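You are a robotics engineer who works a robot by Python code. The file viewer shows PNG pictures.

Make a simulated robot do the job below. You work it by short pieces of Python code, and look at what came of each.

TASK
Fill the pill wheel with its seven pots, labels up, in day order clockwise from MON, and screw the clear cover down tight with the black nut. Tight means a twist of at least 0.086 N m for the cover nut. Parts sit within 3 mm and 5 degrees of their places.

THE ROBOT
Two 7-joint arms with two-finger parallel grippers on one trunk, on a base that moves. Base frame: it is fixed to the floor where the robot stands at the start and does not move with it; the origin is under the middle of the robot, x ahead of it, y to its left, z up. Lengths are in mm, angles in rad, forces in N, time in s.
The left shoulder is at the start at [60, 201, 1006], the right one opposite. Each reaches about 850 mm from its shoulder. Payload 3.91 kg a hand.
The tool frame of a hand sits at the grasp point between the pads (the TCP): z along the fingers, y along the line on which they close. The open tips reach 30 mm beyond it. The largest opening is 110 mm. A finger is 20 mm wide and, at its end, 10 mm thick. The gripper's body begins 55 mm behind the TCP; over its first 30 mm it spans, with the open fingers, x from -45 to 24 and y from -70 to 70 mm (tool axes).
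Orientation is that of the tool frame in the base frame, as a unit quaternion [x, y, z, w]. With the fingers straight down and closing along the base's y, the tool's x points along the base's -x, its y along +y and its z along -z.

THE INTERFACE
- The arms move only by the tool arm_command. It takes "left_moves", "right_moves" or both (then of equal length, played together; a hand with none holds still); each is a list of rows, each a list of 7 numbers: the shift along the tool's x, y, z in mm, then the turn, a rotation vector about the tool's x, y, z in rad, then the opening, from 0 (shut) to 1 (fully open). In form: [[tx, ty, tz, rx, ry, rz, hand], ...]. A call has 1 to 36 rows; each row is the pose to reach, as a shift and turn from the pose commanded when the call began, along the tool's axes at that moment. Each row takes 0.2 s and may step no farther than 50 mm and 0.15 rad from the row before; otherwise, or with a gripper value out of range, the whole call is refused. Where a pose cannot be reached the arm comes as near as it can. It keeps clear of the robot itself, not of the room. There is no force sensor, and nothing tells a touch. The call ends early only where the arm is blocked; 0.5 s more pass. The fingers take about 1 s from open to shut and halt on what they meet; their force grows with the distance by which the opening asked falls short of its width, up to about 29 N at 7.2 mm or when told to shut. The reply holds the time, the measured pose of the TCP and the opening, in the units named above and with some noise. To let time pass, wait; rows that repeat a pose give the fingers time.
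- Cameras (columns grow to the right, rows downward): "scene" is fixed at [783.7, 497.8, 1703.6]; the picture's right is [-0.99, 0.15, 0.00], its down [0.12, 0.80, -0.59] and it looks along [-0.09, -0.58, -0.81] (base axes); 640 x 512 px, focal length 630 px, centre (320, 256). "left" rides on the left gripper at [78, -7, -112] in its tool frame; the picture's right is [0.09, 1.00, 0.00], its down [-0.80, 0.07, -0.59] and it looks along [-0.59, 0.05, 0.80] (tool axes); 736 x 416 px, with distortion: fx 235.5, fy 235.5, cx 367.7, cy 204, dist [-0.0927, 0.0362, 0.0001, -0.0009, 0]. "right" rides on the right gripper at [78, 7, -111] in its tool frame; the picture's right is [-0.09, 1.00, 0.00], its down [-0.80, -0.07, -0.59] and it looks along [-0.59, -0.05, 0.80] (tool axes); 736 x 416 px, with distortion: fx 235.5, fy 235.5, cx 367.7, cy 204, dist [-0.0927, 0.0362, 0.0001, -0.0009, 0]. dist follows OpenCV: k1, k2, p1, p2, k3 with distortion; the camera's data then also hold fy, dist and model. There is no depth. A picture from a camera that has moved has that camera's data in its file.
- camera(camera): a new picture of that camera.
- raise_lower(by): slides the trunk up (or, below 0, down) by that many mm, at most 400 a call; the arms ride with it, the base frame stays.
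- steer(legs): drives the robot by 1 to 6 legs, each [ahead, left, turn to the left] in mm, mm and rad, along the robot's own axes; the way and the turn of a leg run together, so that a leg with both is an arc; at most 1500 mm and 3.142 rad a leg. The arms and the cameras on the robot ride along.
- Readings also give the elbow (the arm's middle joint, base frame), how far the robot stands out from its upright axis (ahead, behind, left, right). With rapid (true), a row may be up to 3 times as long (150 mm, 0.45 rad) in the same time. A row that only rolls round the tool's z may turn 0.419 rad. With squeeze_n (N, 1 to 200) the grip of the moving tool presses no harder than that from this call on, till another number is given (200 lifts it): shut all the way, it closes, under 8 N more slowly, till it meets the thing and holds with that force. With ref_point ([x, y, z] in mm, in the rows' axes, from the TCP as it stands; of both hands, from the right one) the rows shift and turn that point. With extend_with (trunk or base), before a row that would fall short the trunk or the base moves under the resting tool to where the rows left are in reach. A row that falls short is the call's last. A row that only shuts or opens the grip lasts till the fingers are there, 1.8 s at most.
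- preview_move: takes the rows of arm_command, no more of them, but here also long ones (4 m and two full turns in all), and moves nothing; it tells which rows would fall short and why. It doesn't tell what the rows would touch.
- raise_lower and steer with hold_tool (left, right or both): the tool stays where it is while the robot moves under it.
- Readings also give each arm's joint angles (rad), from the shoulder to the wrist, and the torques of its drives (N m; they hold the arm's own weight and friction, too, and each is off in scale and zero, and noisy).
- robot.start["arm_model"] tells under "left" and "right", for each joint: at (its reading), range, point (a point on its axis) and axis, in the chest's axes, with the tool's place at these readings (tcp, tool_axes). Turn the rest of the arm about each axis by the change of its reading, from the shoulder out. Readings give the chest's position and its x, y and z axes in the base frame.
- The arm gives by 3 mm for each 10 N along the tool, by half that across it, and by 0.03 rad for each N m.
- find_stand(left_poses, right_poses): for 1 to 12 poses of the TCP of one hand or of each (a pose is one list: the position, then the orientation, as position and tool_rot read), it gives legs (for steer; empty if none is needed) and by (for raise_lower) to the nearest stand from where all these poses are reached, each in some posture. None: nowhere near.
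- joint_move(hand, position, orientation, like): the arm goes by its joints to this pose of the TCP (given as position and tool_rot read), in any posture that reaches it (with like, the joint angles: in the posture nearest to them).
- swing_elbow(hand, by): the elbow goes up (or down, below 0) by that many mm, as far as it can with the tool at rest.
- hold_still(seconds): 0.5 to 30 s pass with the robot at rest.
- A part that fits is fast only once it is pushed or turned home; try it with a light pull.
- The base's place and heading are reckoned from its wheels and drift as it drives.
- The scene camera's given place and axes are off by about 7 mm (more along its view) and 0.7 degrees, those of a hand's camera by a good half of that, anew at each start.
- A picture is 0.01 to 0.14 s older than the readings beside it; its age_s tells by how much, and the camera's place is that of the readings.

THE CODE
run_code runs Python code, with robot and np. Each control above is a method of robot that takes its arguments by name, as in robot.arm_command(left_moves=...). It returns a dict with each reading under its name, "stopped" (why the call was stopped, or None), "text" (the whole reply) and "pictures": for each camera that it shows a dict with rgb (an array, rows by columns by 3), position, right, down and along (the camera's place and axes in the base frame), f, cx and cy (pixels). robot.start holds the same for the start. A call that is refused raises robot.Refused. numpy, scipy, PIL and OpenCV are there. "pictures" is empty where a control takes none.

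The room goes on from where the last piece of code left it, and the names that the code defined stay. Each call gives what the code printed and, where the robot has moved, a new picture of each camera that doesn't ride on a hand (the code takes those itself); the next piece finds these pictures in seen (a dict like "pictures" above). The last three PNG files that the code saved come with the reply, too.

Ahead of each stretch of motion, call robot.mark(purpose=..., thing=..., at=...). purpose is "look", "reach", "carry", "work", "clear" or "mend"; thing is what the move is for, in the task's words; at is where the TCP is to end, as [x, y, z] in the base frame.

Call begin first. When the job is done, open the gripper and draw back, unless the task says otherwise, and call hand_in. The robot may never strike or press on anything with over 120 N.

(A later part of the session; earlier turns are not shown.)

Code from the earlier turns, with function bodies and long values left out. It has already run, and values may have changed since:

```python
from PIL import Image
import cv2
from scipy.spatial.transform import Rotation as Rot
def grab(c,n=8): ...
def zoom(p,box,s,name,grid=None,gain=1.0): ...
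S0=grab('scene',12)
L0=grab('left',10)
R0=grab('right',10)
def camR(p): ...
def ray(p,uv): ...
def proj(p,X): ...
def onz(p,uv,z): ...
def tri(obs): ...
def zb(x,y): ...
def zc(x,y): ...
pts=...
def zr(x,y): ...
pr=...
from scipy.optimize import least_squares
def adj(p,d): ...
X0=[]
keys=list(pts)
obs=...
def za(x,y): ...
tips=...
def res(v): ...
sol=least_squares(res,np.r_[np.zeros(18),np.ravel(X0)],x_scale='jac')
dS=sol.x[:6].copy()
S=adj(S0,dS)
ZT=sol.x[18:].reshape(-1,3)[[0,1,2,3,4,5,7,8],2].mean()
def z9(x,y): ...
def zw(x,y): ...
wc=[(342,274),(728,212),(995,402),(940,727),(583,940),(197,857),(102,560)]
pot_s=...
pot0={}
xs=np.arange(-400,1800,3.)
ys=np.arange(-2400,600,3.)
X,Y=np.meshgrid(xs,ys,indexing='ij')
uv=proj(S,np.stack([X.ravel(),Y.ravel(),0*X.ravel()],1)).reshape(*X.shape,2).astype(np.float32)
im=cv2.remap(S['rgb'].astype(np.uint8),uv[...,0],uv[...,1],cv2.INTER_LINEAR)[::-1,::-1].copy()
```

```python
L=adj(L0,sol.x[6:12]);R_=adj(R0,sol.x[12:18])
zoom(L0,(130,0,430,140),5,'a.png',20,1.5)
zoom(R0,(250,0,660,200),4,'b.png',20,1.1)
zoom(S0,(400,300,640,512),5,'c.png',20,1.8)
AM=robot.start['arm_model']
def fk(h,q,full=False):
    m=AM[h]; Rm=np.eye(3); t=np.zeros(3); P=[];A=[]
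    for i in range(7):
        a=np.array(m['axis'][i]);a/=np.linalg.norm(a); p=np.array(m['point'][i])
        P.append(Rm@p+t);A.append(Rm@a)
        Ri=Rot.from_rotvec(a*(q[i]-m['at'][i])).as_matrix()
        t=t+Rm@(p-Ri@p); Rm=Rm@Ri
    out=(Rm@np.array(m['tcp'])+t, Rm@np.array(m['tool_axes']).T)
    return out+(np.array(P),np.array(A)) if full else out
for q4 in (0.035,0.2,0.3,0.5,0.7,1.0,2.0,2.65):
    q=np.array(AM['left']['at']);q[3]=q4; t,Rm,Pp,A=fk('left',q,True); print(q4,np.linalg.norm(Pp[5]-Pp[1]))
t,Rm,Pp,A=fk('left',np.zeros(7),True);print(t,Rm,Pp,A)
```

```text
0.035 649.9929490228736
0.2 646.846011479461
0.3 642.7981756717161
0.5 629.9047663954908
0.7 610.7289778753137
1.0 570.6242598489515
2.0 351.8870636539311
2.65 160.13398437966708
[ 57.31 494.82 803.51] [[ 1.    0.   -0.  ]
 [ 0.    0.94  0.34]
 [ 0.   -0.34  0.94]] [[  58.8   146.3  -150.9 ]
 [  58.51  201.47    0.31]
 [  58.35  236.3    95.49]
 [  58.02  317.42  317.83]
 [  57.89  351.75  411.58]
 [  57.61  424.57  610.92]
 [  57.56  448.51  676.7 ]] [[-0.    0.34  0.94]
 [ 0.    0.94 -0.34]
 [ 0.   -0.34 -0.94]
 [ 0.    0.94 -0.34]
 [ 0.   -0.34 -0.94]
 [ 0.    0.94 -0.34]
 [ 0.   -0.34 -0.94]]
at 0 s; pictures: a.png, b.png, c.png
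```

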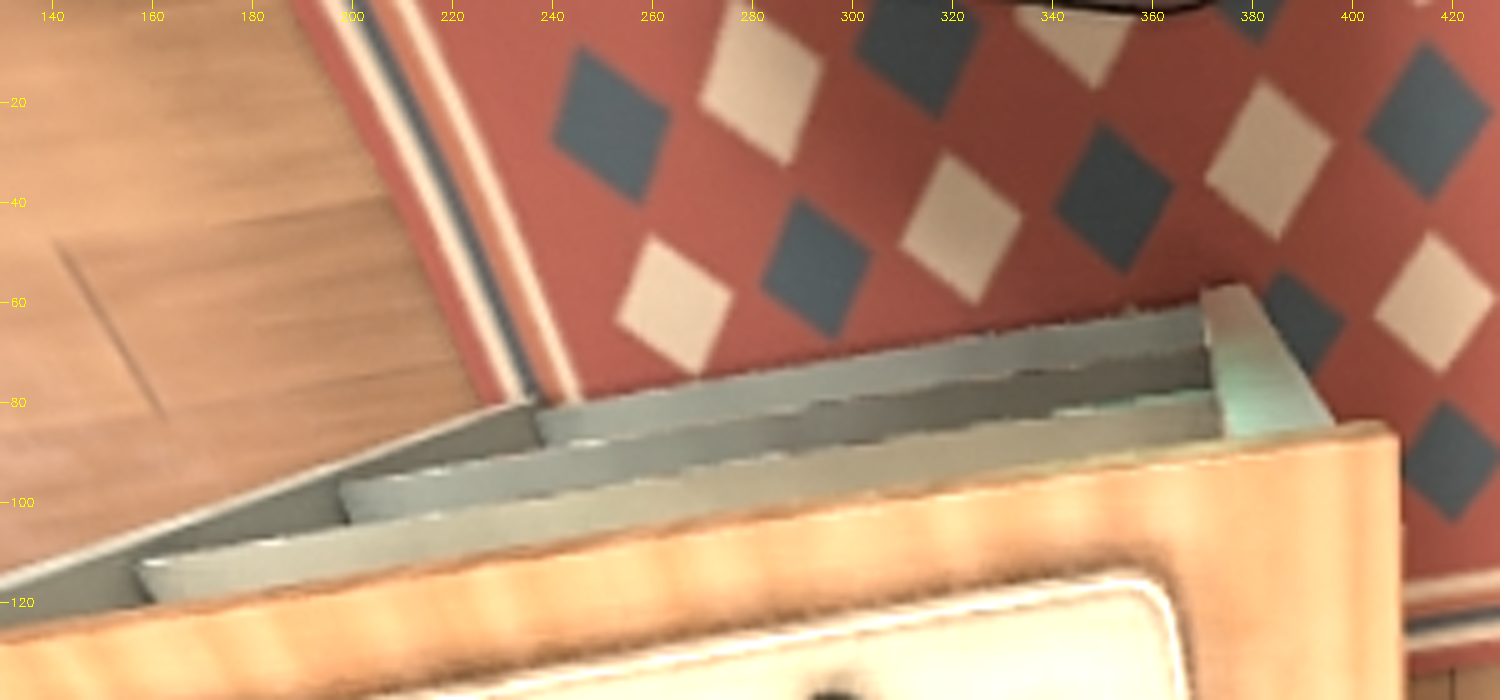

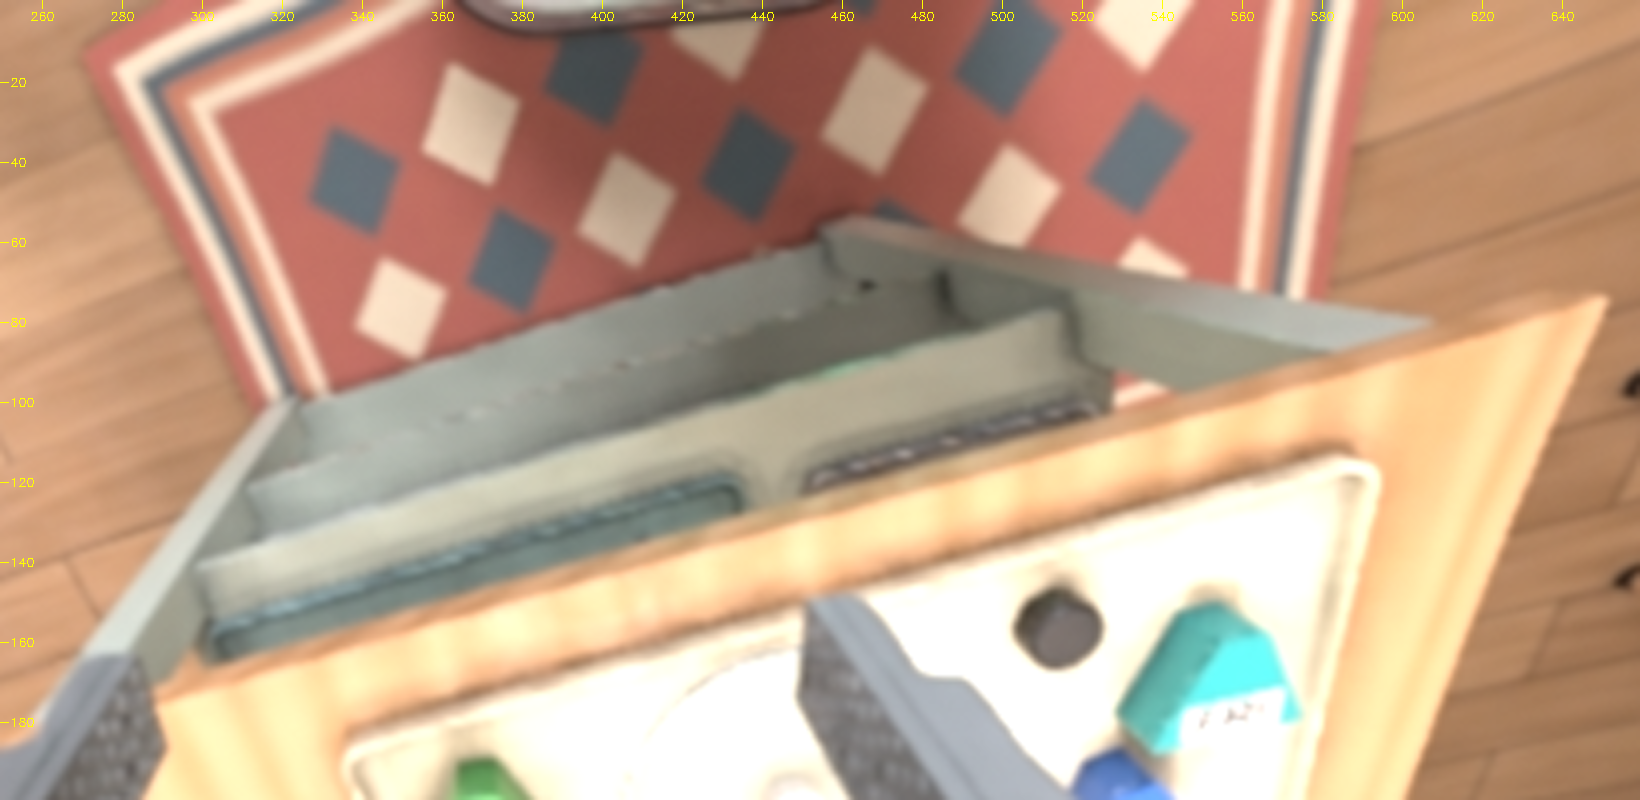

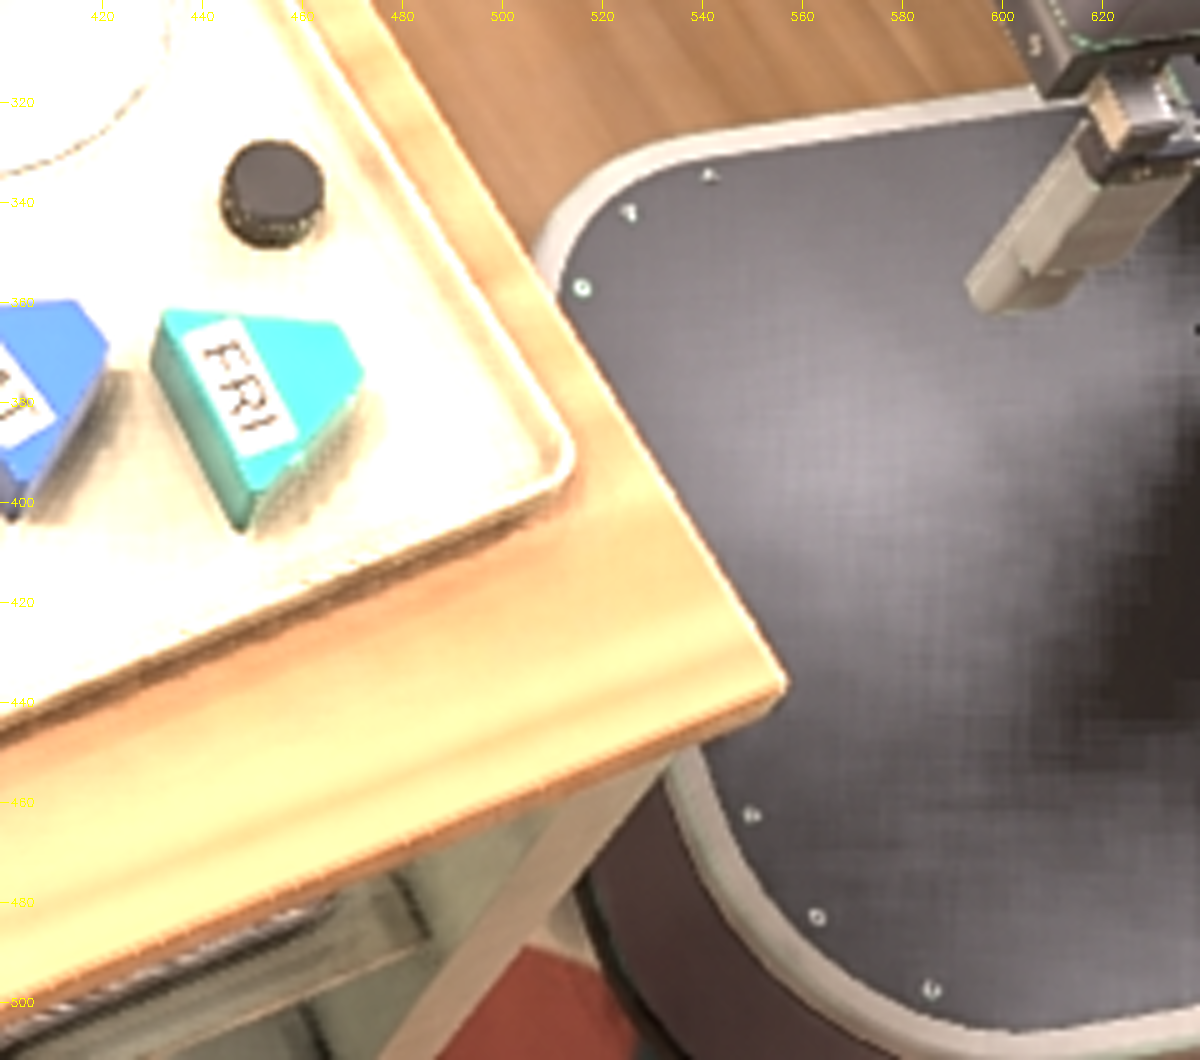

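```python
O=np.array([543.6,-463.]); th=np.radians(12.2); U=np.array([np.cos(th),np.sin(th)]); V=np.array([-np.sin(th),np.cos(th)])
def tf(X): return np.array([(X[:2]-O)@U,(X[:2]-O)@V])
for n,a,b in [('leg left outer',(130+1247/5,283/5),(250+858/4,213/4)),('leg left inner',(130+1201/5,290/5),(250+822/4,230/4)),('right leg inner',(130+533/5,397/5),(250+297/4,397/4)),('diamond',(130+730/5,293/5),(250+447/4,292/4))]:
    X,e=tri([(L,a),(R_,b)]); print(n,X,e,tf(X), tf(onz(L,a,0)),tf(onz(R_,b,0)))
print('right leg outer',tf(onz(R_,(250+283/4,399/4),0)))
X=onz(R_,(250+155/4,703/4),797);print('corner',X,tf(X))
def z5(x,y): return (400+x/5-.5,300+y/5-.5)
for z in (200,230,260,290):
    print(z,[onz(S,z5(*a),z)[:2] for a in [(710,175),(630,212),(583,288),(752,815),(817,917),(932,990)]])
    print('   rim',[onz(S,z5(*a),z)[:2] for a in [(900,100),(535,262),(665,785),(1100,1058)]])
for z in (0,30,60,100,150,230):
    print(z,'bumper S',[onz(S,z5(*a),z)[:2] for a in [(575,880),(610,985),(660,1058)]],' R',[onz(R_,a,z)[:2] for a in [(364,0),(385,8),(420,6.5),(456,0)]],'L',[onz(L,a,z)[:2] for a in [(325,0),(355,2),(373,0)]])
```

```text
leg left outer [406.58 204.86  35.38] [array([-0. ,  0.2]), array([ 0. , -0.2])] [  7.21 681.73] [  8.65 683.36] [ 13.36 693.04]
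leg left inner [417.23 166.22  42.33] [array([-0.1,  0.8]), array([ 0.1, -0.8])] [  9.45 641.72] [  9.22 642.83] [ 19.01 653.24]
right leg inner [ 538.83 -412.81   55.99] [array([-0. ,  0.2]), array([-0. , -0.2])] [ 5.94 50.06] [ 8.76 21.23] [15.25 36.74]
diamond [ 448.89 -233.89   37.14] [array([-0. ,  0.4]), array([-0. , -0.4])] [-44.15 243.95] [-44.9  231.71] [-38.75 241.33]
right leg outer [12.21 19.99]
corner [ 520.34 -359.26  797.  ] [ -0.81 106.31]
200 [array([  80.88, -245.95]), array([ 131.08, -230.8 ]), array([ 170.76, -191.13]), array([182.73,  87.98]), array([169.93, 137.98]), array([129.97, 177.28])]
   rim [array([ -38.35, -275.11]), array([ 190.85, -209.64]), array([218.61,  68.1 ]), array([ 66.43, 217.04])]
230 [array([  94.97, -231.2 ]), array([ 144.17, -216.35]), array([ 183.06, -177.47]), array([194.79,  96.06]), array([182.24, 145.05]), array([143.09, 183.57])]
   rim [array([ -21.86, -259.78]), array([ 202.75, -195.62]), array([229.95,  76.57]), array([ 80.82, 222.53])]
260 [array([ 109.07, -216.45]), array([ 157.27, -201.9 ]), array([ 195.36, -163.82]), array([206.85, 104.14]), array([194.56, 152.13]), array([156.2 , 189.86])]
   rim [array([  -5.38, -244.44]), array([ 214.65, -181.59]), array([241.3 ,  85.04]), array([ 95.21, 228.03])]
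290 [array([ 123.17, -201.69]), array([ 170.36, -187.45]), array([ 207.66, -150.16]), array([218.91, 112.21]), array([206.87, 159.21]), array([169.32, 196.15])]
   rim [array([  11.1, -229.1]), array([ 226.55, -167.56]), array([252.64,  93.52]), array([109.59, 233.52])]
0 bumper S [array([207.73,  53.26]), array([207.39, 108.05]), array([194.11, 146.88])]  R [array([ 195.8, -199.6]), array([ 227.86, -119.19]), array([234.17,  19.16]), array([224.7 , 159.48])] L [array([230.37, -28.53]), array([226.58,  89.34]), array([214.03, 159.45])]
30 bumper S [array([217.93,  61.  ]), array([217.6 , 114.82]), array([204.55, 152.97])]  R [array([ 198.99, -199.46]), array([ 230.23, -121.1 ]), array([236.39,  13.71]), array([227.16, 150.44])] L [array([233.18, -24.12]), array([229.49,  90.75]), array([217.26, 159.09])]
60 bumper S [array([228.13,  68.74]), array([227.81, 121.59]), array([214.99, 159.05])]  R [array([ 202.19, -199.32]), array([ 232.61, -123.02]), array([238.6 ,   8.26]), array([229.61, 141.41])] L [array([235.99, -19.71]), array([232.4 ,  92.17]), array([220.49, 158.73])]
100 bumper S [array([241.73,  79.06]), array([241.41, 130.62]), array([228.92, 167.17])]  R [array([ 206.45, -199.13]), array([ 235.78, -125.57]), array([241.55,   0.99]), array([232.88, 129.36])] L [array([239.74, -13.83]), array([236.28,  94.06]), array([224.79, 158.24])]
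150 bumper S [array([258.73,  91.95]), array([258.43, 141.91]), array([246.32, 177.31])]  R [array([ 211.77, -198.9 ]), array([ 239.73, -128.77]), array([245.24,  -8.1 ]), array([236.98, 114.29])] L [array([244.43,  -6.48]), array([241.13,  96.43]), array([230.17, 157.64])]
230 bumper S [array([285.93, 112.59]), array([285.64, 159.97]), array([274.16, 193.54])]  R [array([ 220.29, -198.53]), array([ 246.07, -133.88]), array([251.14, -22.63]), array([243.52,  90.2 ])] L [array([251.93,   5.28]), array([248.88, 100.21]), array([238.77, 156.68])]
at 0 s; pictures: none, as the robot has not moved
```

```python
R00=np.diag([-1.,1,-1])
def Rz(d): return Rot.from_euler('z',d,degrees=True).as_matrix()
def toolR(psi,tilt=0): return Rz(psi)@R00@Rot.from_euler('y',tilt,degrees=True).as_matrix()
def pose(p,Rm): return [float(x) for x in p]+[float(x) for x in Rot.from_matrix(Rm).as_quat()]
cs=[robot.camera(camera='left')['pictures']['left'] for i in range(8)]
print(np.std([c['position'] for c in cs],0),np.std([c['along'] for c in cs],0)*1000)
# how far does the left arm reach to the side with the fingers down?
for d in (600,620,630,640,645,650):
    r=robot.find_stand(left_poses=[pose([60,201+d,850],toolR(90))]); print(d,r['text'][:200])
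for d in (620,635,645):
    Rm=toolR(0); dl=Rm.T@(np.array([60,201+d,805])-np.array([419.5,150.3,1072.3]))
    d1=Rm.T@(np.array([300,500,900])-np.array([419.5,150.3,1072.3]))
    r=robot.preview_move(left_moves=[[*d1,0,0,-0.8,0.7],[*dl,0,0,-1.57,0.7]]); print(d,r['text'])
```

```text
[0. 0. 0.] [0. 0. 0.]
600 legs: [[0.0, 75.0, 0.0]]
by: 0.0
620 legs: [[0.0, 150.0, 0.0]]
by: 0.0
630 legs: [[0.0, 150.0, 0.0]]
by: 0.0
640 legs: [[0.0, 150.0, 0.0]]
by: 0.0
645 legs: [[0.0, 150.0, 0.0]]
by: 0.0
650 legs: [[0.0, 150.0, 0.0]]
by: 0.0
620 every row is in reach
635 every row is in reach
645 every row is in reach
at 0 s; pictures: scene
```

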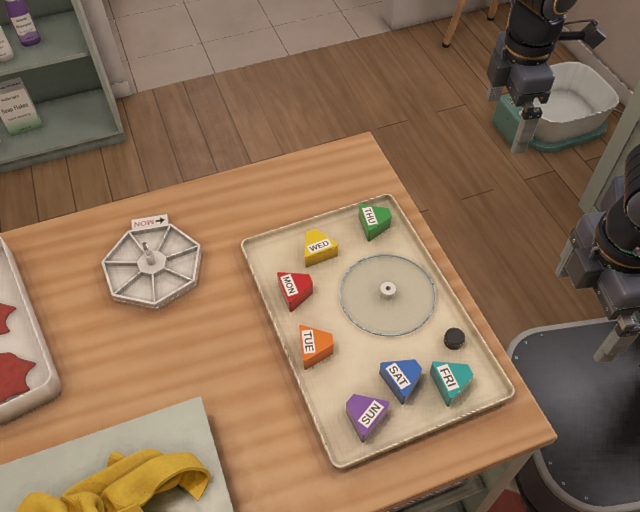

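```python
def ik(h,p,Rm,q0,w=0.02):
    lo,hi=np.array(AM[h]['range']).T
    def f(q):
        t,Rr=fk(h,q); return np.r_[(t-p)/100,Rot.from_matrix(Rr.T@Rm).as_rotvec(),w*np.array([0,0,1,0,0,0,0])*q]
    s=least_squares(f,np.clip(q0,lo+1e-3,hi-1e-3),bounds=(lo,hi)); return s.x,np.linalg.norm(s.fun[:6])
ST=np.array([124.,-272.])
def rob(X): return tf(np.array(X))-ST
Wc0=np.array([987.,-183.]); slot0=dict(zip(['MON','TUE','WED','THU','FRI','SAT','SUN'],[-86.5-360/7*i for i in range(7)]))
def wrap(a): return (a+180)%360-180
CH=1075
for k in slot0:
    c,a=pot0[k]; pc=rob(c); a=a-12.2; sa=wrap(slot0[k]-12.2); sc=rob(Wc0+51*np.array([np.cos(np.radians(slot0[k])),np.sin(np.radians(slot0[k]))]))
    for fl in (90,-90):
        out=[]
        for p,ps in ((pc,wrap(a+fl)),(sc,wrap(sa+fl))):
            b=np.arctan2(p[1]-201,p[0]-60)
            q,e=ik('left',np.r_[p,850-CH],toolR(ps),np.array([b,0.6,0,1.0,0,1.4,np.radians(wrap(ps-np.degrees(b)))]))
            out.append('%s psi %4d q %s e %.3f'%(p.round(),ps,q,e))
        print(k,fl,' | '.join(out))
print(rob([595,-65]),rob([508.5,39]),rob(Wc0))
```

```text
MON 90 [150. 596.] psi   89 q [ 1.33  0.43  0.    1.79 -0.15  0.58  0.35] e 0.000 | [361. 402.] psi   -8 q [ 0.57  0.52 -0.    1.96 -0.58  0.55 -0.24] e 0.000
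MON -90 [150. 596.] psi  -90 q [ 1.33  0.43  0.    1.79 -0.15  0.58 -2.79] e 0.000 | [361. 402.] psi  171 q [ 0.57  0.52 -0.    1.96 -0.58  0.55  2.9 ] e 0.000
TUE 90 [158. 710.] psi   79 q [ 1.37  0.65  0.    1.3  -0.09  0.85  0.06] e 0.000 | [324. 427.] psi  -60 q [ 0.69  0.46 -0.    2.01 -0.57  0.51 -1.26] e 0.000
TUE -90 [158. 710.] psi -100 q [ 1.46  0.65  0.15  1.3  -0.21  0.86 -3.  ] e 0.000 | [324. 427.] psi  119 q [ 0.69  0.46 -0.    2.01 -0.57  0.51  1.89] e 0.000
WED 90 [ 91. 525.] psi -178 q [ 1.47  0.31  0.    2.09 -0.1   0.39  1.79] e 0.000 | [321. 471.] psi -111 q [ 0.78  0.48 -0.    1.91 -0.48  0.56 -2.34] e 0.000
WED -90 [ 91. 525.] psi    1 q [ 1.47  0.31  0.    2.09 -0.1   0.39 -1.35] e 0.000 | [321. 471.] psi   68 q [ 0.78  0.48 -0.    1.91 -0.48  0.56  0.8 ] e 0.000
THU 90 [-32. 509.] psi   80 q [ 1.87  0.31  0.    2.11  0.26  0.39 -0.68] e 0.000 | [354. 501.] psi -162 q [ 0.77  0.55 -0.    1.73 -0.42  0.65  2.98] e 0.000
THU -90 [-32. 509.] psi  -99 q [1.87 0.31 0.   2.11 0.26 0.39 2.46] e 0.000 | [354. 501.] psi   17 q [ 0.77  0.55 -0.    1.74 -0.42  0.65 -0.17] e 0.000
FRI 90 [-16. 837.] psi   89 q [ 1.69  1.08  0.    0.36  0.04  1.35 -0.14] e 0.000 | [397. 494.] psi  145 q [ 0.69  0.62 -0.    1.62 -0.42  0.71  2.14] e 0.000
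FRI -90 [-16. 837.] psi  -90 q [ 1.69  1.09 -0.03  0.35  0.07  1.36  3.  ] e 0.000 | [397. 494.] psi  -34 q [ 0.69  0.62 -0.    1.62 -0.42  0.71 -1.  ] e 0.000
SAT 90 [ 52. 806.] psi  100 q [ 1.58  0.89 -0.    0.75  0.    1.14  0.17] e 0.000 | [419. 456.] psi   94 q [ 0.6   0.64 -0.    1.65 -0.45  0.71  1.37] e 0.000
SAT -90 [ 52. 806.] psi  -79 q [ 1.58  0.89 -0.    0.75  0.    1.14 -2.97] e 0.000 | [419. 456.] psi  -85 q [ 0.6   0.64 -0.    1.65 -0.45  0.71 -1.77] e 0.000
SUN 90 [134. 836.] psi -149 q [ 1.45  1.08 -0.    0.36 -0.05  1.35  2.24] e 0.000 | [403. 415.] psi   42 q [ 0.54  0.59 -0.    1.8  -0.52  0.64  0.61] e 0.000
SUN -90 [134. 836.] psi   30 q [ 1.45  1.08 -0.    0.36 -0.05  1.35 -0.9 ] e 0.000 | [403. 415.] psi -137 q [ 0.54  0.59 -0.    1.8  -0.52  0.64 -2.53] e 0.000
[ 10.35 650.15] [-52.22 770.08] [368.56 451.98]
at 0 s; pictures: none, as the robot has not moved
```

```python
def relrows(p0,R0,poses):
    return [[*map(float,R0.T@(np.array(p)-p0)),*map(float,Rot.from_matrix(R0.T@Rm).as_rotvec()),float(g)] for p,Rm,g in poses]
def prev(seq,dz=-70):
    p0=np.array([419.5,150.3,1072.3]);poses=[];last=0
    for p,psi in seq:
        poses.append((np.array(p)+[0,0,dz],toolR(psi),0.6))
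    return robot.preview_move(left_moves=relrows(p0,toolR(0),poses))['text']
def via(a,b,n=4): return [(np.array(a[0])+(np.array(b[0])-a[0])*t,a[1]+(b[1]-a[1])*t) for t in np.linspace(0,1,n+1)[1:]]
def test(pc,p1,sc,p2):
    s=[([350,400,1000],p1/2),([*pc,920],p1),([*pc,850],p1),([*pc,920],p1)]+via(([*pc,920],p1),([*sc,920],p2))+[([*sc,850],p2)]
    return prev(s)
for n,a in dict(MON=([150,596],89,[361,402],-8),TUE=([158,710],79,[324,427],-60),WED=([91,525],1,[321,471],68),THU=([-32,509],80,[354,501],197),THUb=([-32,509],-99,[354,501],17),
  FRI=([-16,837],89,[397,494],145),SAT=([52,806],100,[419,456],94),SUN=([134,836],211,[403,415],42),SUNb=([134,836],30,[403,415],-137)).items(): print(n,test(*a))
```

```text
MON every row is in reach
TUE every row is in reach
WED every row is in reach
THU every row is in reach
THUb every row is in reach
FRI every row is in reach
SAT every row is in reach
SUN left hand would fall short: row 2, 3, 4, 5 (row 2: joint 7 at its end (1 is at the shoulder); short by 62.0 mm and 0.559 rad; another posture of the arm reaches the last pose; with extend_with the robot looks for a place from which the rows are in reach)
SUNb every row is in reach
at 0 s; pictures: scene
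```

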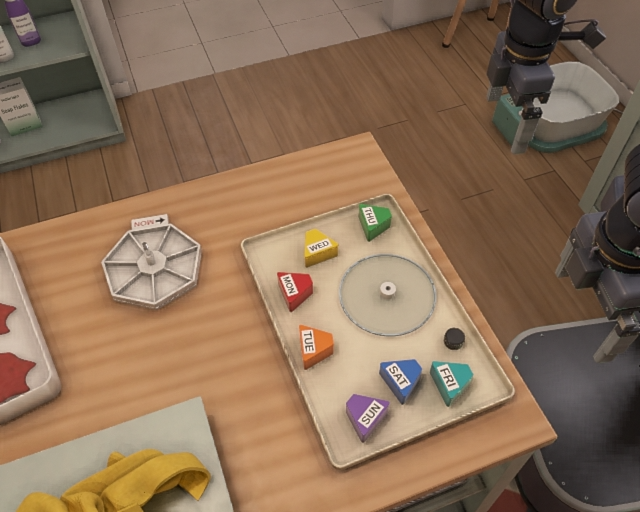

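```python
def bf(u,v): return O+u*U+v*V
A=bf(-385,-345); a=th/2
leg1=[float((A[0]*np.cos(a)+A[1]*np.sin(a))*1.002),float((-A[0]*np.sin(a)+A[1]*np.cos(a))*1.002),float(th)]
robot.mark(purpose='reach',thing='pill wheel and pots',at=[*map(float,bf(124+419.5,-340+150)),1142.])
r=robot.raise_lower(by=70); print(r['stopped'])
r=robot.steer(legs=[leg1,[509,5,0]]); print(r['text'])
last=r
S1=grab('scene',4);L1=grab('left',6);R1=grab('right',6)
zoom(L1,(0,0,736,416),2,'a.png');zoom(R1,(0,0,736,416),2,'b.png')
```

```text
None
time: 9.2
left_position: [1125.5, -524.1, 1141.0]
left_tool_rot: [-0.11, 0.994, 0.0, 0.0]
left_grip_width: 109.8
left_joint angles: [-0.405, 0.257, -0.037, 1.602, -0.319, 1.421, 0.438]
left_joint torques: [-2.63, -6.94, 2.34, -4.01, 0.09, -0.04, 0.09]
left_elbow: [822.0, -457.6, 1395.0]
right_position: [1180.5, -870.6, 1132.0]
right_tool_rot: [-0.11, 0.994, 0.0, -0.002]
right_grip_width: 110.5
right_joint angles: [-0.14, 0.152, 0.143, 1.707, -0.363, 1.398, 0.367]
right_joint torques: [-2.98, -7.52, 2.12, -6.2, 0.01, 0.03, 0.02]
right_elbow: [922.4, -1041.0, 1392.0]
trunk travel left (down, up): [-520.0, 70.0]
robot x, y, heading: [747.0, -764.0, 0.221]
stands out: [470.0, 287.0, 353.0, 380.0]
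chest position: [750.0, -762.6, 1075.5]
chest axes: [[0.9759, 0.2181, -0.0017], [-0.2181, 0.9759, 0.0001], [0.0017, 0.0002, 1.0]]
at 9 s; pictures: scene, a.png, b.png
```

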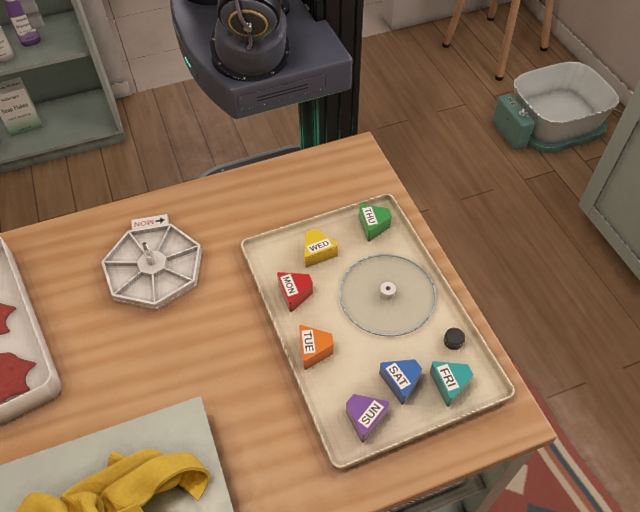

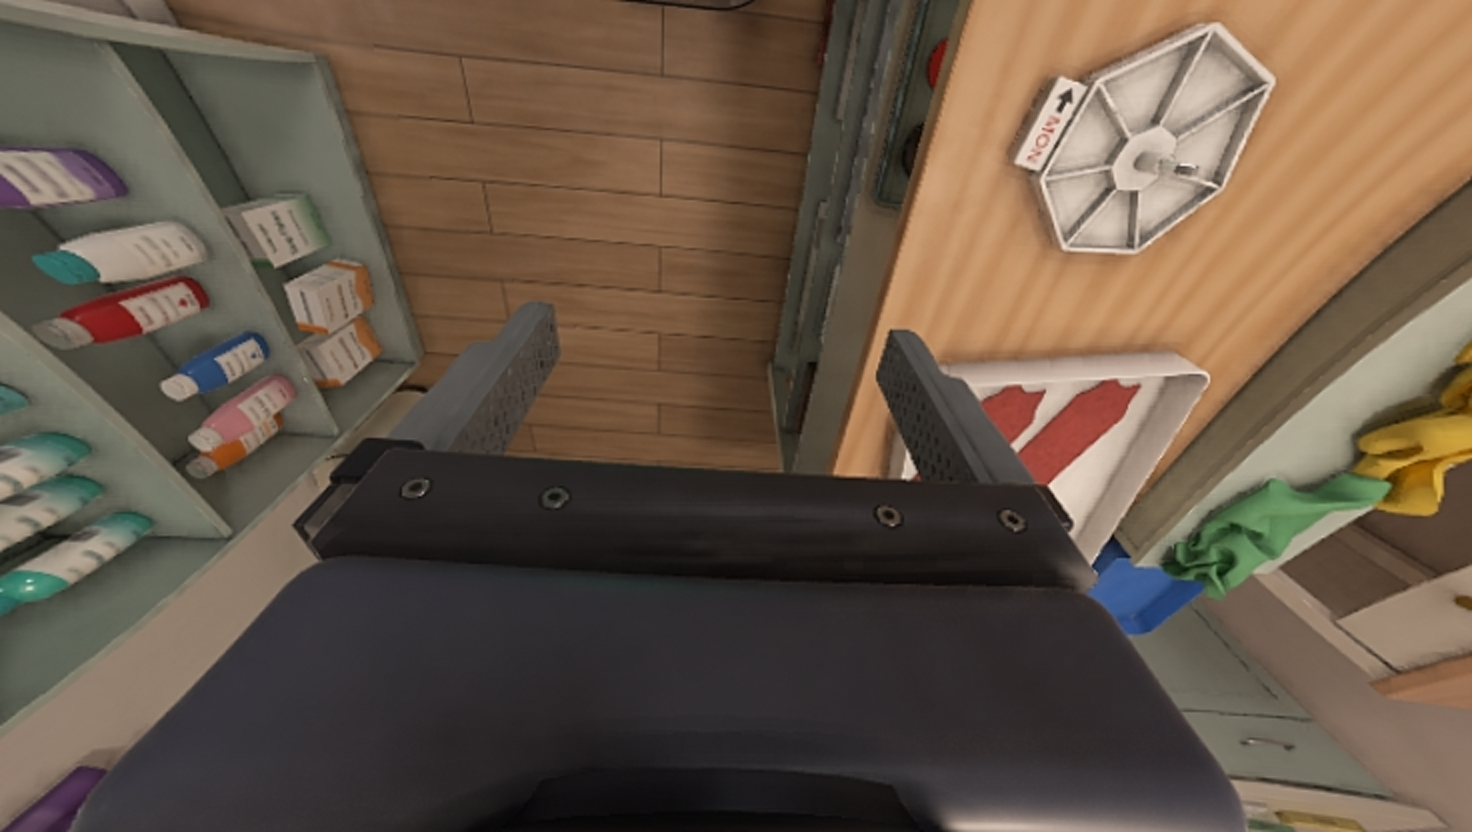

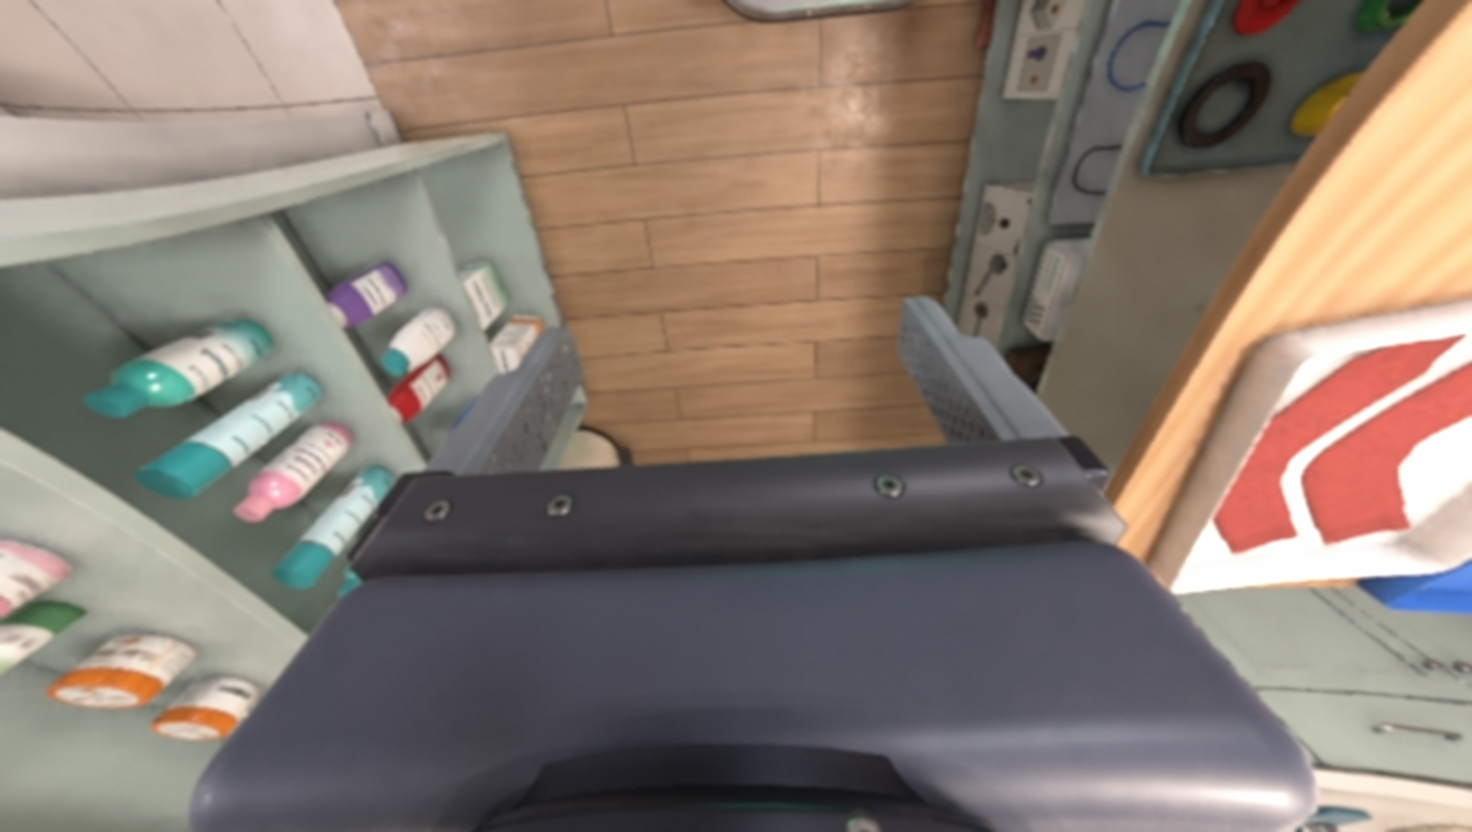

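```python
dL0=sol.x[6:12].copy(); dR0=sol.x[12:18].copy()
La=adj(L1,dL0);Ra=adj(R1,dR0)
def h2(x,y): return (x/2-.25,y/2-.25)
cp=np.array(last['chest position'][:2]); cx_=np.array(last['chest axes'][0][:2]); cy_=np.array(last['chest axes'][1][:2])
def inrob(X): return np.array([(X[:2]-cp)@cx_,(X[:2]-cp)@cy_])
for a in [(969,0),(938,120),(900,265),(852,420)]: print('top edge L',inrob(onz(La,h2(*a),797)),tf(onz(La,h2(*a),797)))
for a in [(1472,8),(1300,205),(1200,380)]: print('top edge R',inrob(onz(Ra,h2(*a),797)))
for z in (0,40):
  for a in [(832,0),(805,200),(777,360)]: print(z,'low edge L',inrob(onz(La,h2(*a),z)))
  for a in [(995,0),(968,170),(946,300)]: print(z,'low edge R',inrob(onz(Ra,h2(*a),z)))
print('base far rim in scene',[tf(onz(S,a,275)) for a in [(255,156),(290,146.5)]])
for a in [(1472,183),(1300,343),(1122,522)]: print('board foot',tf(onz(La,h2(*a),797)))
for z in (830,850,870,890): print(z,'board top',[tf(onz(La,h2(*a),z)) for a in [(1472,277),(1300,412),(1140,562)]],'scene',tf(onz(S,(201,397),z)),tf(onz(S,(233,511),z)))
zoom(L1,(495,0,645,135),9,'a.png',10)
```

```text
top edge L [273.89 320.08] [410.1  -14.47]
top edge L [354.41 322.14] [490.6  -11.85]
top edge L [483.47 324.23] [619.64  -8.86]
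top edge L [680.49 320.44] [816.69 -11.29]
top edge R [341.97 324.12]
top edge R [458.5  317.04]
top edge R [652.45 329.89]
0 low edge L [186.75 338.3 ]
0 low edge L [591.16 347.23]
0 low edge L [1063.4   339.67]
0 low edge R [227.81 350.43]
0 low edge R [554.07 353.69]
0 low edge R [898.52 351.96]
40 low edge L [191.65 332.14]
40 low edge L [583.16 340.79]
40 low edge L [1040.34  333.46]
40 low edge R [230.75 332.88]
40 low edge R [546.52 336.04]
40 low edge R [879.89 334.37]
base far rim in scene [array([ 132.71, -539.82]), array([  14.85, -540.52])]
board foot [503.65 475.16]
board foot [658.66 486.59]
board foot [977.2  469.93]
830 board top [array([572.96, 514.09]), array([731.31, 516.67]), array([1032.  ,  513.72])] scene [473.36 462.39] [473.57 633.99]
850 board top [array([568.46, 480.92]), array([719.35, 483.38]), array([1005.86,  480.57])] scene [472.56 472.03] [472.76 639.7 ]
870 board top [array([563.97, 447.76]), array([707.39, 450.1 ]), array([979.71, 447.42])] scene [471.76 481.68] [471.96 645.4 ]
890 board top [array([559.48, 414.6 ]), array([695.43, 416.81]), array([953.57, 414.28])] scene [470.96 491.33] [471.15 651.1 ]
at 9 s; pictures: a.png
```

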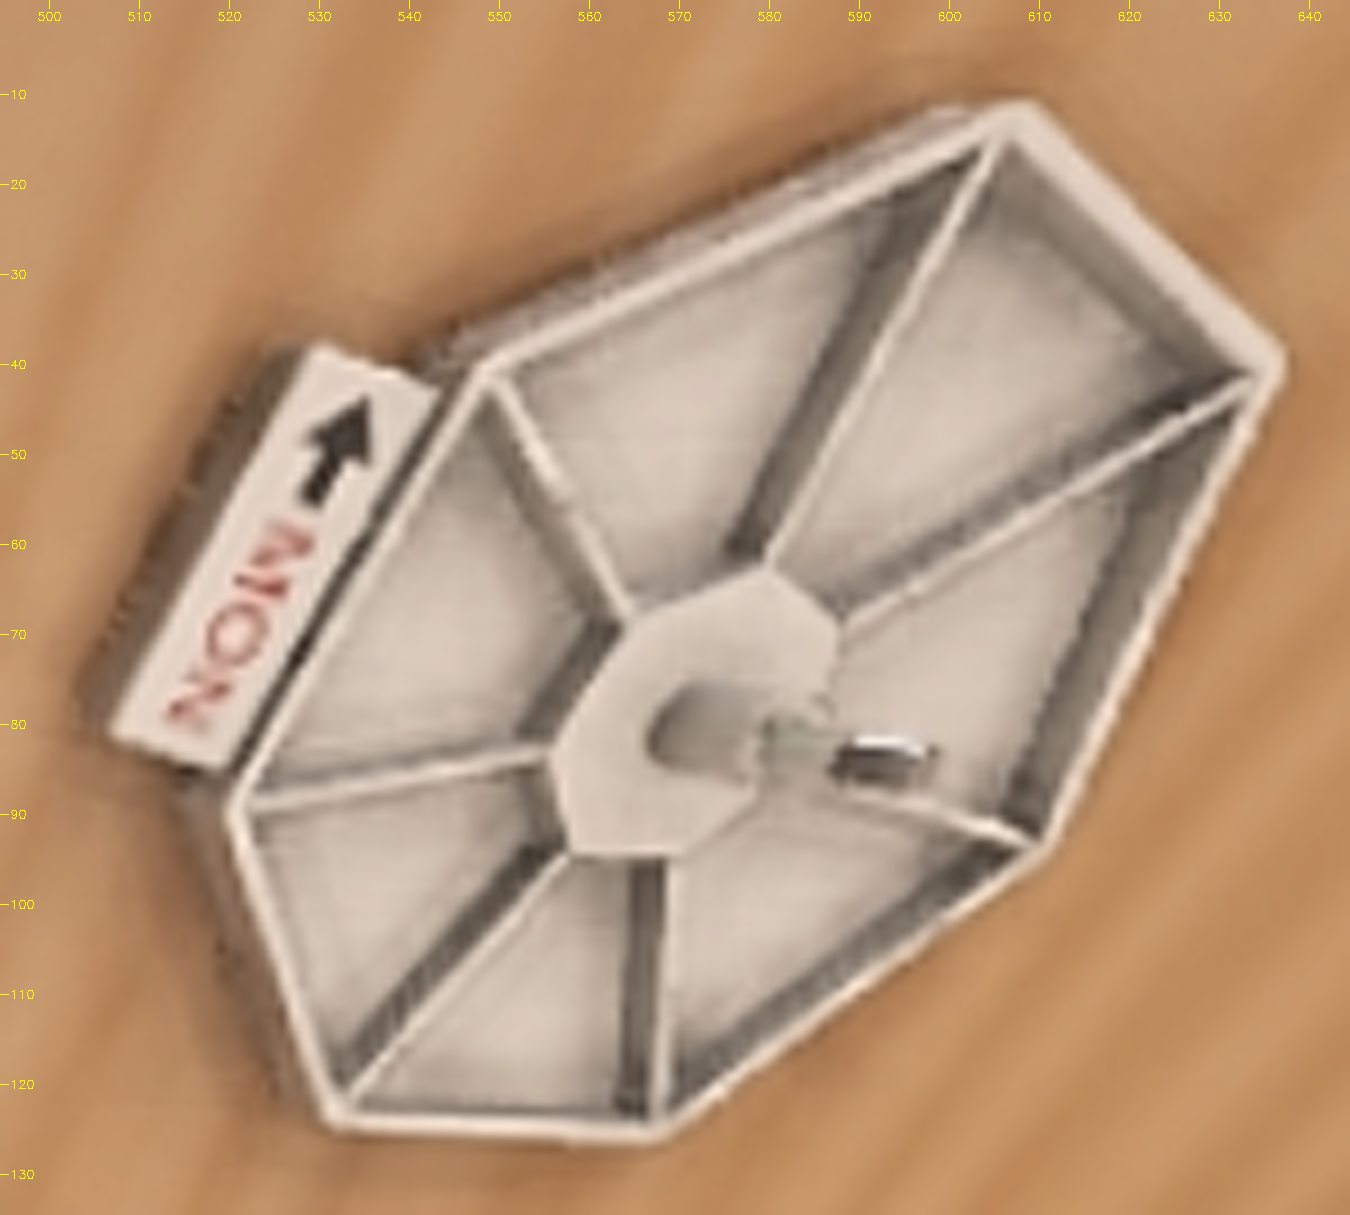

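```python
def zl(x,y): return (495+x/9-.5,y/9-.5)
wl=[(225,803),(474,366),(1025,93),(1290,355),(1050,852),(665,1145),(328,1132)]
for z in (808,812,816):
    W=np.array([onz(La,zl(*c),z) for c in wl]); c=W.mean(0); print(c,np.linalg.norm(W-c,axis=1),np.degrees(np.arctan2(*(W-c)[:,1::-1].T)))
for z in (808,812,816):
    W=np.array([onz(S,zw(*c),z) for c in wc]); c=W.mean(0); print(c,np.linalg.norm(W-c,axis=1).mean())
hub=[(552,752),(632,617),(768,566),(840,625),(675,858),(570,855)]
print([np.linalg.norm(onz(La,zl(*c),812)[:2]-np.array([onz(La,zl(*c),812) for c in wl]).mean(0)[:2]) for c in hub])
c=np.array([onz(La,zl(*c),812) for c in wl]).mean(0)
for n,a in dict(top=(915,760),metal0=(850,762),shoulder=(790,738),foot=(695,728)).items():
    zs=np.arange(805,890,.25); e=[np.linalg.norm(proj(La,[c[0],c[1],z])[0]-zl(*a)) for z in zs]; print(n,zs[np.argmin(e)],min(e))
```

```text
[ 993.57 -183.63  808.  ] [90.04 90.21 91.07 90.36 89.5  90.96 90.98] [ -62.19 -111.6  -164.15  144.92   92.75   42.39   -9.02]
[ 994.08 -186.89  812.  ] [89.23 89.4  90.25 89.55 88.7  90.14 90.17] [ -62.19 -111.6  -164.15  144.92   92.75   42.39   -9.02]
[ 994.59 -190.15  816.  ] [88.43 88.6  89.44 88.74 87.9  89.33 89.35] [ -62.19 -111.6  -164.15  144.92   92.75   42.39   -9.02]
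[ 988.39 -187.85  808.  ] 89.02575987443196
[ 987.48 -184.8   812.  ] 88.62661461940544
[ 986.58 -181.75  816.  ] 88.22746936437895
[np.float64(25.551785879815455), np.float64(27.46954372514238), np.float64(26.37600309869846), np.float64(26.106237707338106), np.float64(25.867529116753868), np.float64(26.720021228025942)]
top 865.0 0.9243129298535017
metal0 851.5 0.6167010119756688
shoulder 837.25 0.7463144192620854
foot 813.75 0.21825388921655217
at 9 s; pictures: none, as the robot has not moved
```

```python
def rd(r,h='left'): return np.array(r[h+'_position'],float),Rot.from_quat(r[h+'_tool_rot']).as_matrix()
def psi_of(Rm): return np.degrees(np.arctan2(-Rm[1,0],-Rm[0,0]))
CMD={}
def spline(wps,vmax=200,wmax=0.135,blend=25,nmin=3):
    # wps rows: x,y,z,psi(deg),grip(mm); rounded corners, smooth start and stop
    W=np.array(wps,float); pts=[W[0]]
    def ln(a,b): return max(np.linalg.norm(b[:3]-a[:3])/(vmax*0.2),abs(np.radians(b[3]-a[3]))/wmax,1e-6)
    for i in range(1,len(W)-1):
        a,b,c=W[i-1],W[i],W[i+1]; bl=blend[i-1] if np.ndim(blend) else blend
        fa=min(0.5,bl/max(np.linalg.norm(b[:3]-a[:3]),1e-6)); fc=min(0.5,bl/max(np.linalg.norm(c[:3]-b[:3]),1e-6))
        p0=b+(a-b)*fa; p2=b+(c-b)*fc
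        pts+=[(1-t)**2*p0+2*t*(1-t)*b+t*t*p2 for t in np.linspace(0,1,12)]
    pts.append(W[-1]); pts=np.array(pts)
    s=np.r_[0,np.cumsum([ln(a,b) for a,b in zip(pts[:-1],pts[1:])])]
    n=nmin
    while True:
        t=(np.arange(n)+.5)/n; ra=min(0.5,2.5/n); v=np.minimum(1,np.minimum(t,1-t)/ra); v=np.sin(v*np.pi/2); v=v/v.sum()*s[-1]
        if v.max()<=1: break
        n+=1
    ss=np.cumsum(v)
    return np.stack([np.interp(ss,s,pts[:,j]) for j in range(W.shape[1])],1)
LOG=[]
def play(rows,h='left',dry=False,**kw):
    global last
    p0=CMD[h]['p'];R0_=CMD[h]['R']
    poses=[(w[:3],toolR(w[3]),min(1,max(0,w[4]/110))) for w in rows]
    mv=relrows(p0,R0_,poses)
    if dry: return robot.preview_move(**{h+'_moves':mv})['text']
    r=robot.arm_command(**{h+'_moves':mv},**kw); last=r
    CMD[h]=dict(p=np.array(rows[-1][:3]),R=poses[-1][1],psi=rows[-1][3],g=rows[-1][4])
    p,Rm=rd(r,h); LOG.append((CMD[h],r))
    print('t',r['time'],'rows',len(rows),'stopped',r['stopped'],'pos',p,'err',p-CMD[h]['p'],'rot err deg',np.degrees(Rot.from_matrix(Rm@CMD[h]['R'].T).as_rotvec()),'grip',r[h+'_grip_width'],'q',r[h+'_joint angles'],'chest z',r['chest position'][2])
    return r
def cur(h='left'): c=CMD[h]; return [*c['p'],c['psi'],c['g']]
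def go(wps,h='left',dry=False,vmax=200,blend=25,nmin=3,**kw): return play(spline([cur(h)]+wps,vmax=vmax,blend=blend,nmin=nmin),h,dry,**kw)
PICS={}
def snap(name,c='left',n=5):
    q=grab(c,n); h=c if c!='scene' else 'left'; q['tp'],q['tR']=rd(last,h); q['g']=last[h+'_grip_width']; PICS[name]=q; return q
for nm,q,r_ in (('0',L0,robot.start),('1',L1,last)):
    p,Rm=rd(r_); print(Rm.T@(q['position']-p),(Rm.T@camR(q)).ravel().round(4)*100)
L1['tp'],L1['tR']=rd(last); L0['tp'],L0['tR']=rd(robot.start)
robot.mark(purpose='reach',thing='MON pot',at=[750.,-90.,850.])
r=robot.steer(legs=[[0,60,0]]); last=r; print(r['text'])
for h in ('left','right'):
    p,Rm=rd(r,h); CMD[h]=dict(p=p,R=Rm,psi=psi_of(Rm),g=110.)
print(go([[975,-200,965,50,90]],dry=True))
```

```text
[  79.09   -5.96 -108.9 ] [  9.1  -80.1  -59.17  99.59   7.32   5.41   0.   -59.42  80.43]
[  78.91   -6.4  -112.2 ] [  8.67 -80.18 -59.13  99.63   6.97   5.16  -0.02 -59.36  80.48]
time: 10.5
left_position: [1110.6, -463.9, 1142.7]
left_tool_rot: [-0.11, 0.994, -0.001, 0.001]
left_grip_width: 109.8
left_joint angles: [-0.405, 0.257, -0.037, 1.604, -0.319, 1.421, 0.438]
left_joint torques: [-2.44, -7.16, 2.41, -3.93, 0.17, -0.12, 0.03]
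left_elbow: [808.8, -398.0, 1396.7]
right_position: [1167.5, -810.9, 1132.3]
right_tool_rot: [-0.111, 0.994, 0.0, -0.001]
right_grip_width: 110.5
right_joint angles: [-0.14, 0.15, 0.143, 1.709, -0.361, 1.398, 0.367]
right_joint torques: [-3.14, -6.85, 2.16, -6.34, -0.08, 0.03, 0.06]
right_elbow: [907.2, -980.3, 1395.4]
trunk travel left (down, up): [-520.0, 70.0]
robot x, y, heading: [736.7, -699.5, 0.219]
stands out: [470.0, 287.0, 353.0, 380.0]
chest position: [735.8, -702.9, 1076.3]
chest axes: [[0.9758, 0.2188, -0.0015], [-0.2188, 0.9758, -0.0004], [0.0013, 0.0007, 1.0]]
every row is in reach
at 10 s; pictures: scene
```

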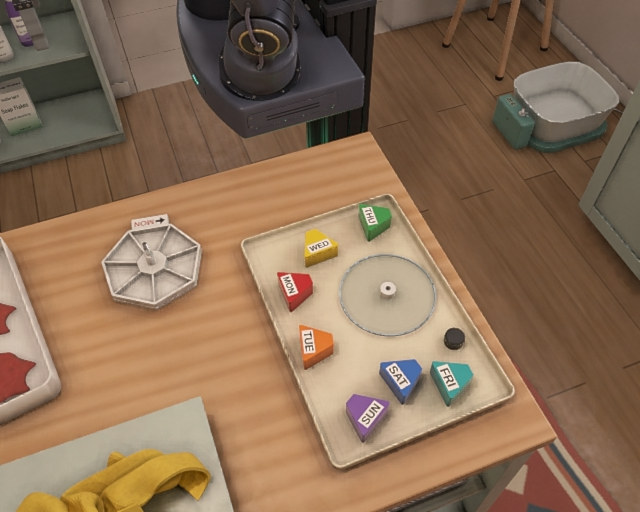

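```python
import time
for i in range(6):
    r=robot.camera(camera='left'); p=r['pictures']['left']; print(p['position'],p['along']*100,p['right']*100,p['age_s'],r['taken'],p['rgb'][100,100])
    time.sleep(0.3)
print(r['text'])
print(L1['position'],L1['along']*100,L0['position'])
r=robot.preview_move(left_moves=[[0,0,0,0,0,0,1]]); print(r.keys())
```

```text
[1035.7 -486.2 1253.4] [ 56.6   18.06 -80.44] [-30.28  95.31   0.1 ] 0.083  [83 81 71]
[1035.7 -486.2 1253.4] [ 56.6   18.06 -80.44] [-30.28  95.31   0.1 ] 0.083  [85 84 73]
[1035.7 -486.2 1253.4] [ 56.6   18.06 -80.44] [-30.28  95.31   0.1 ] 0.083  [90 88 77]
[1035.7 -486.2 1253.4] [ 56.6   18.06 -80.44] [-30.28  95.31   0.1 ] 0.083  [86 85 75]
[1035.7 -486.2 1253.4] [ 56.6   18.06 -80.44] [-30.28  95.31   0.1 ] 0.083  [92 91 79]
[1035.7 -486.2 1253.4] [ 56.6   18.06 -80.44] [-30.28  95.31   0.1 ] 0.083  [89 87 77]
taken
[1049.9 -547.6 1253.2] [ 56.57  17.96 -80.48] [ 340.4  144.5 1181.2]
dict_keys(['stopped', 'text', 'every row is in reach', 'pictures'])
at 10 s; pictures: scene
```

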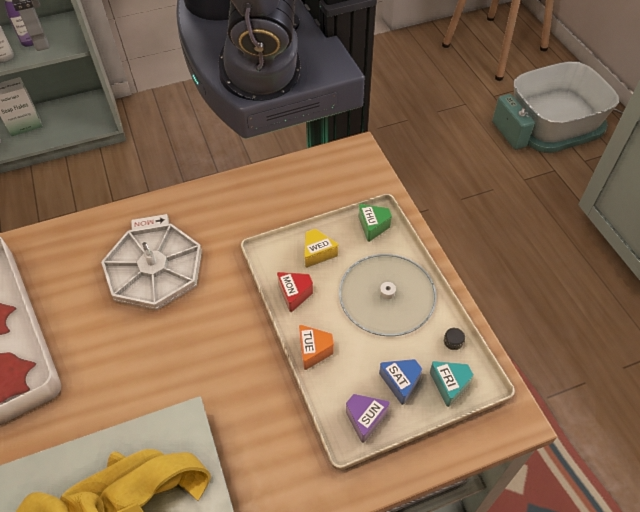

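```python
snap('a0')
robot.mark(purpose='reach',thing='MON pot',at=[750.,-90.,850.])
r=go([[975,-200,965,50,90]])
q=snap('a1'); zoom(q,(180,0,580,260),4,'a.png',20)
```

```text
t 13.9 rows 11 stopped None pos [ 973.2 -200.7  965.3] err [-1.8 -0.7  0.3] rot err deg [0.1  0.05 0.05] grip 90.0 q [0.204, 0.236, -0.452, 1.894, -0.244, 0.84, 0.164] chest z 1076.3
at 14 s; pictures: scene, a.png
```

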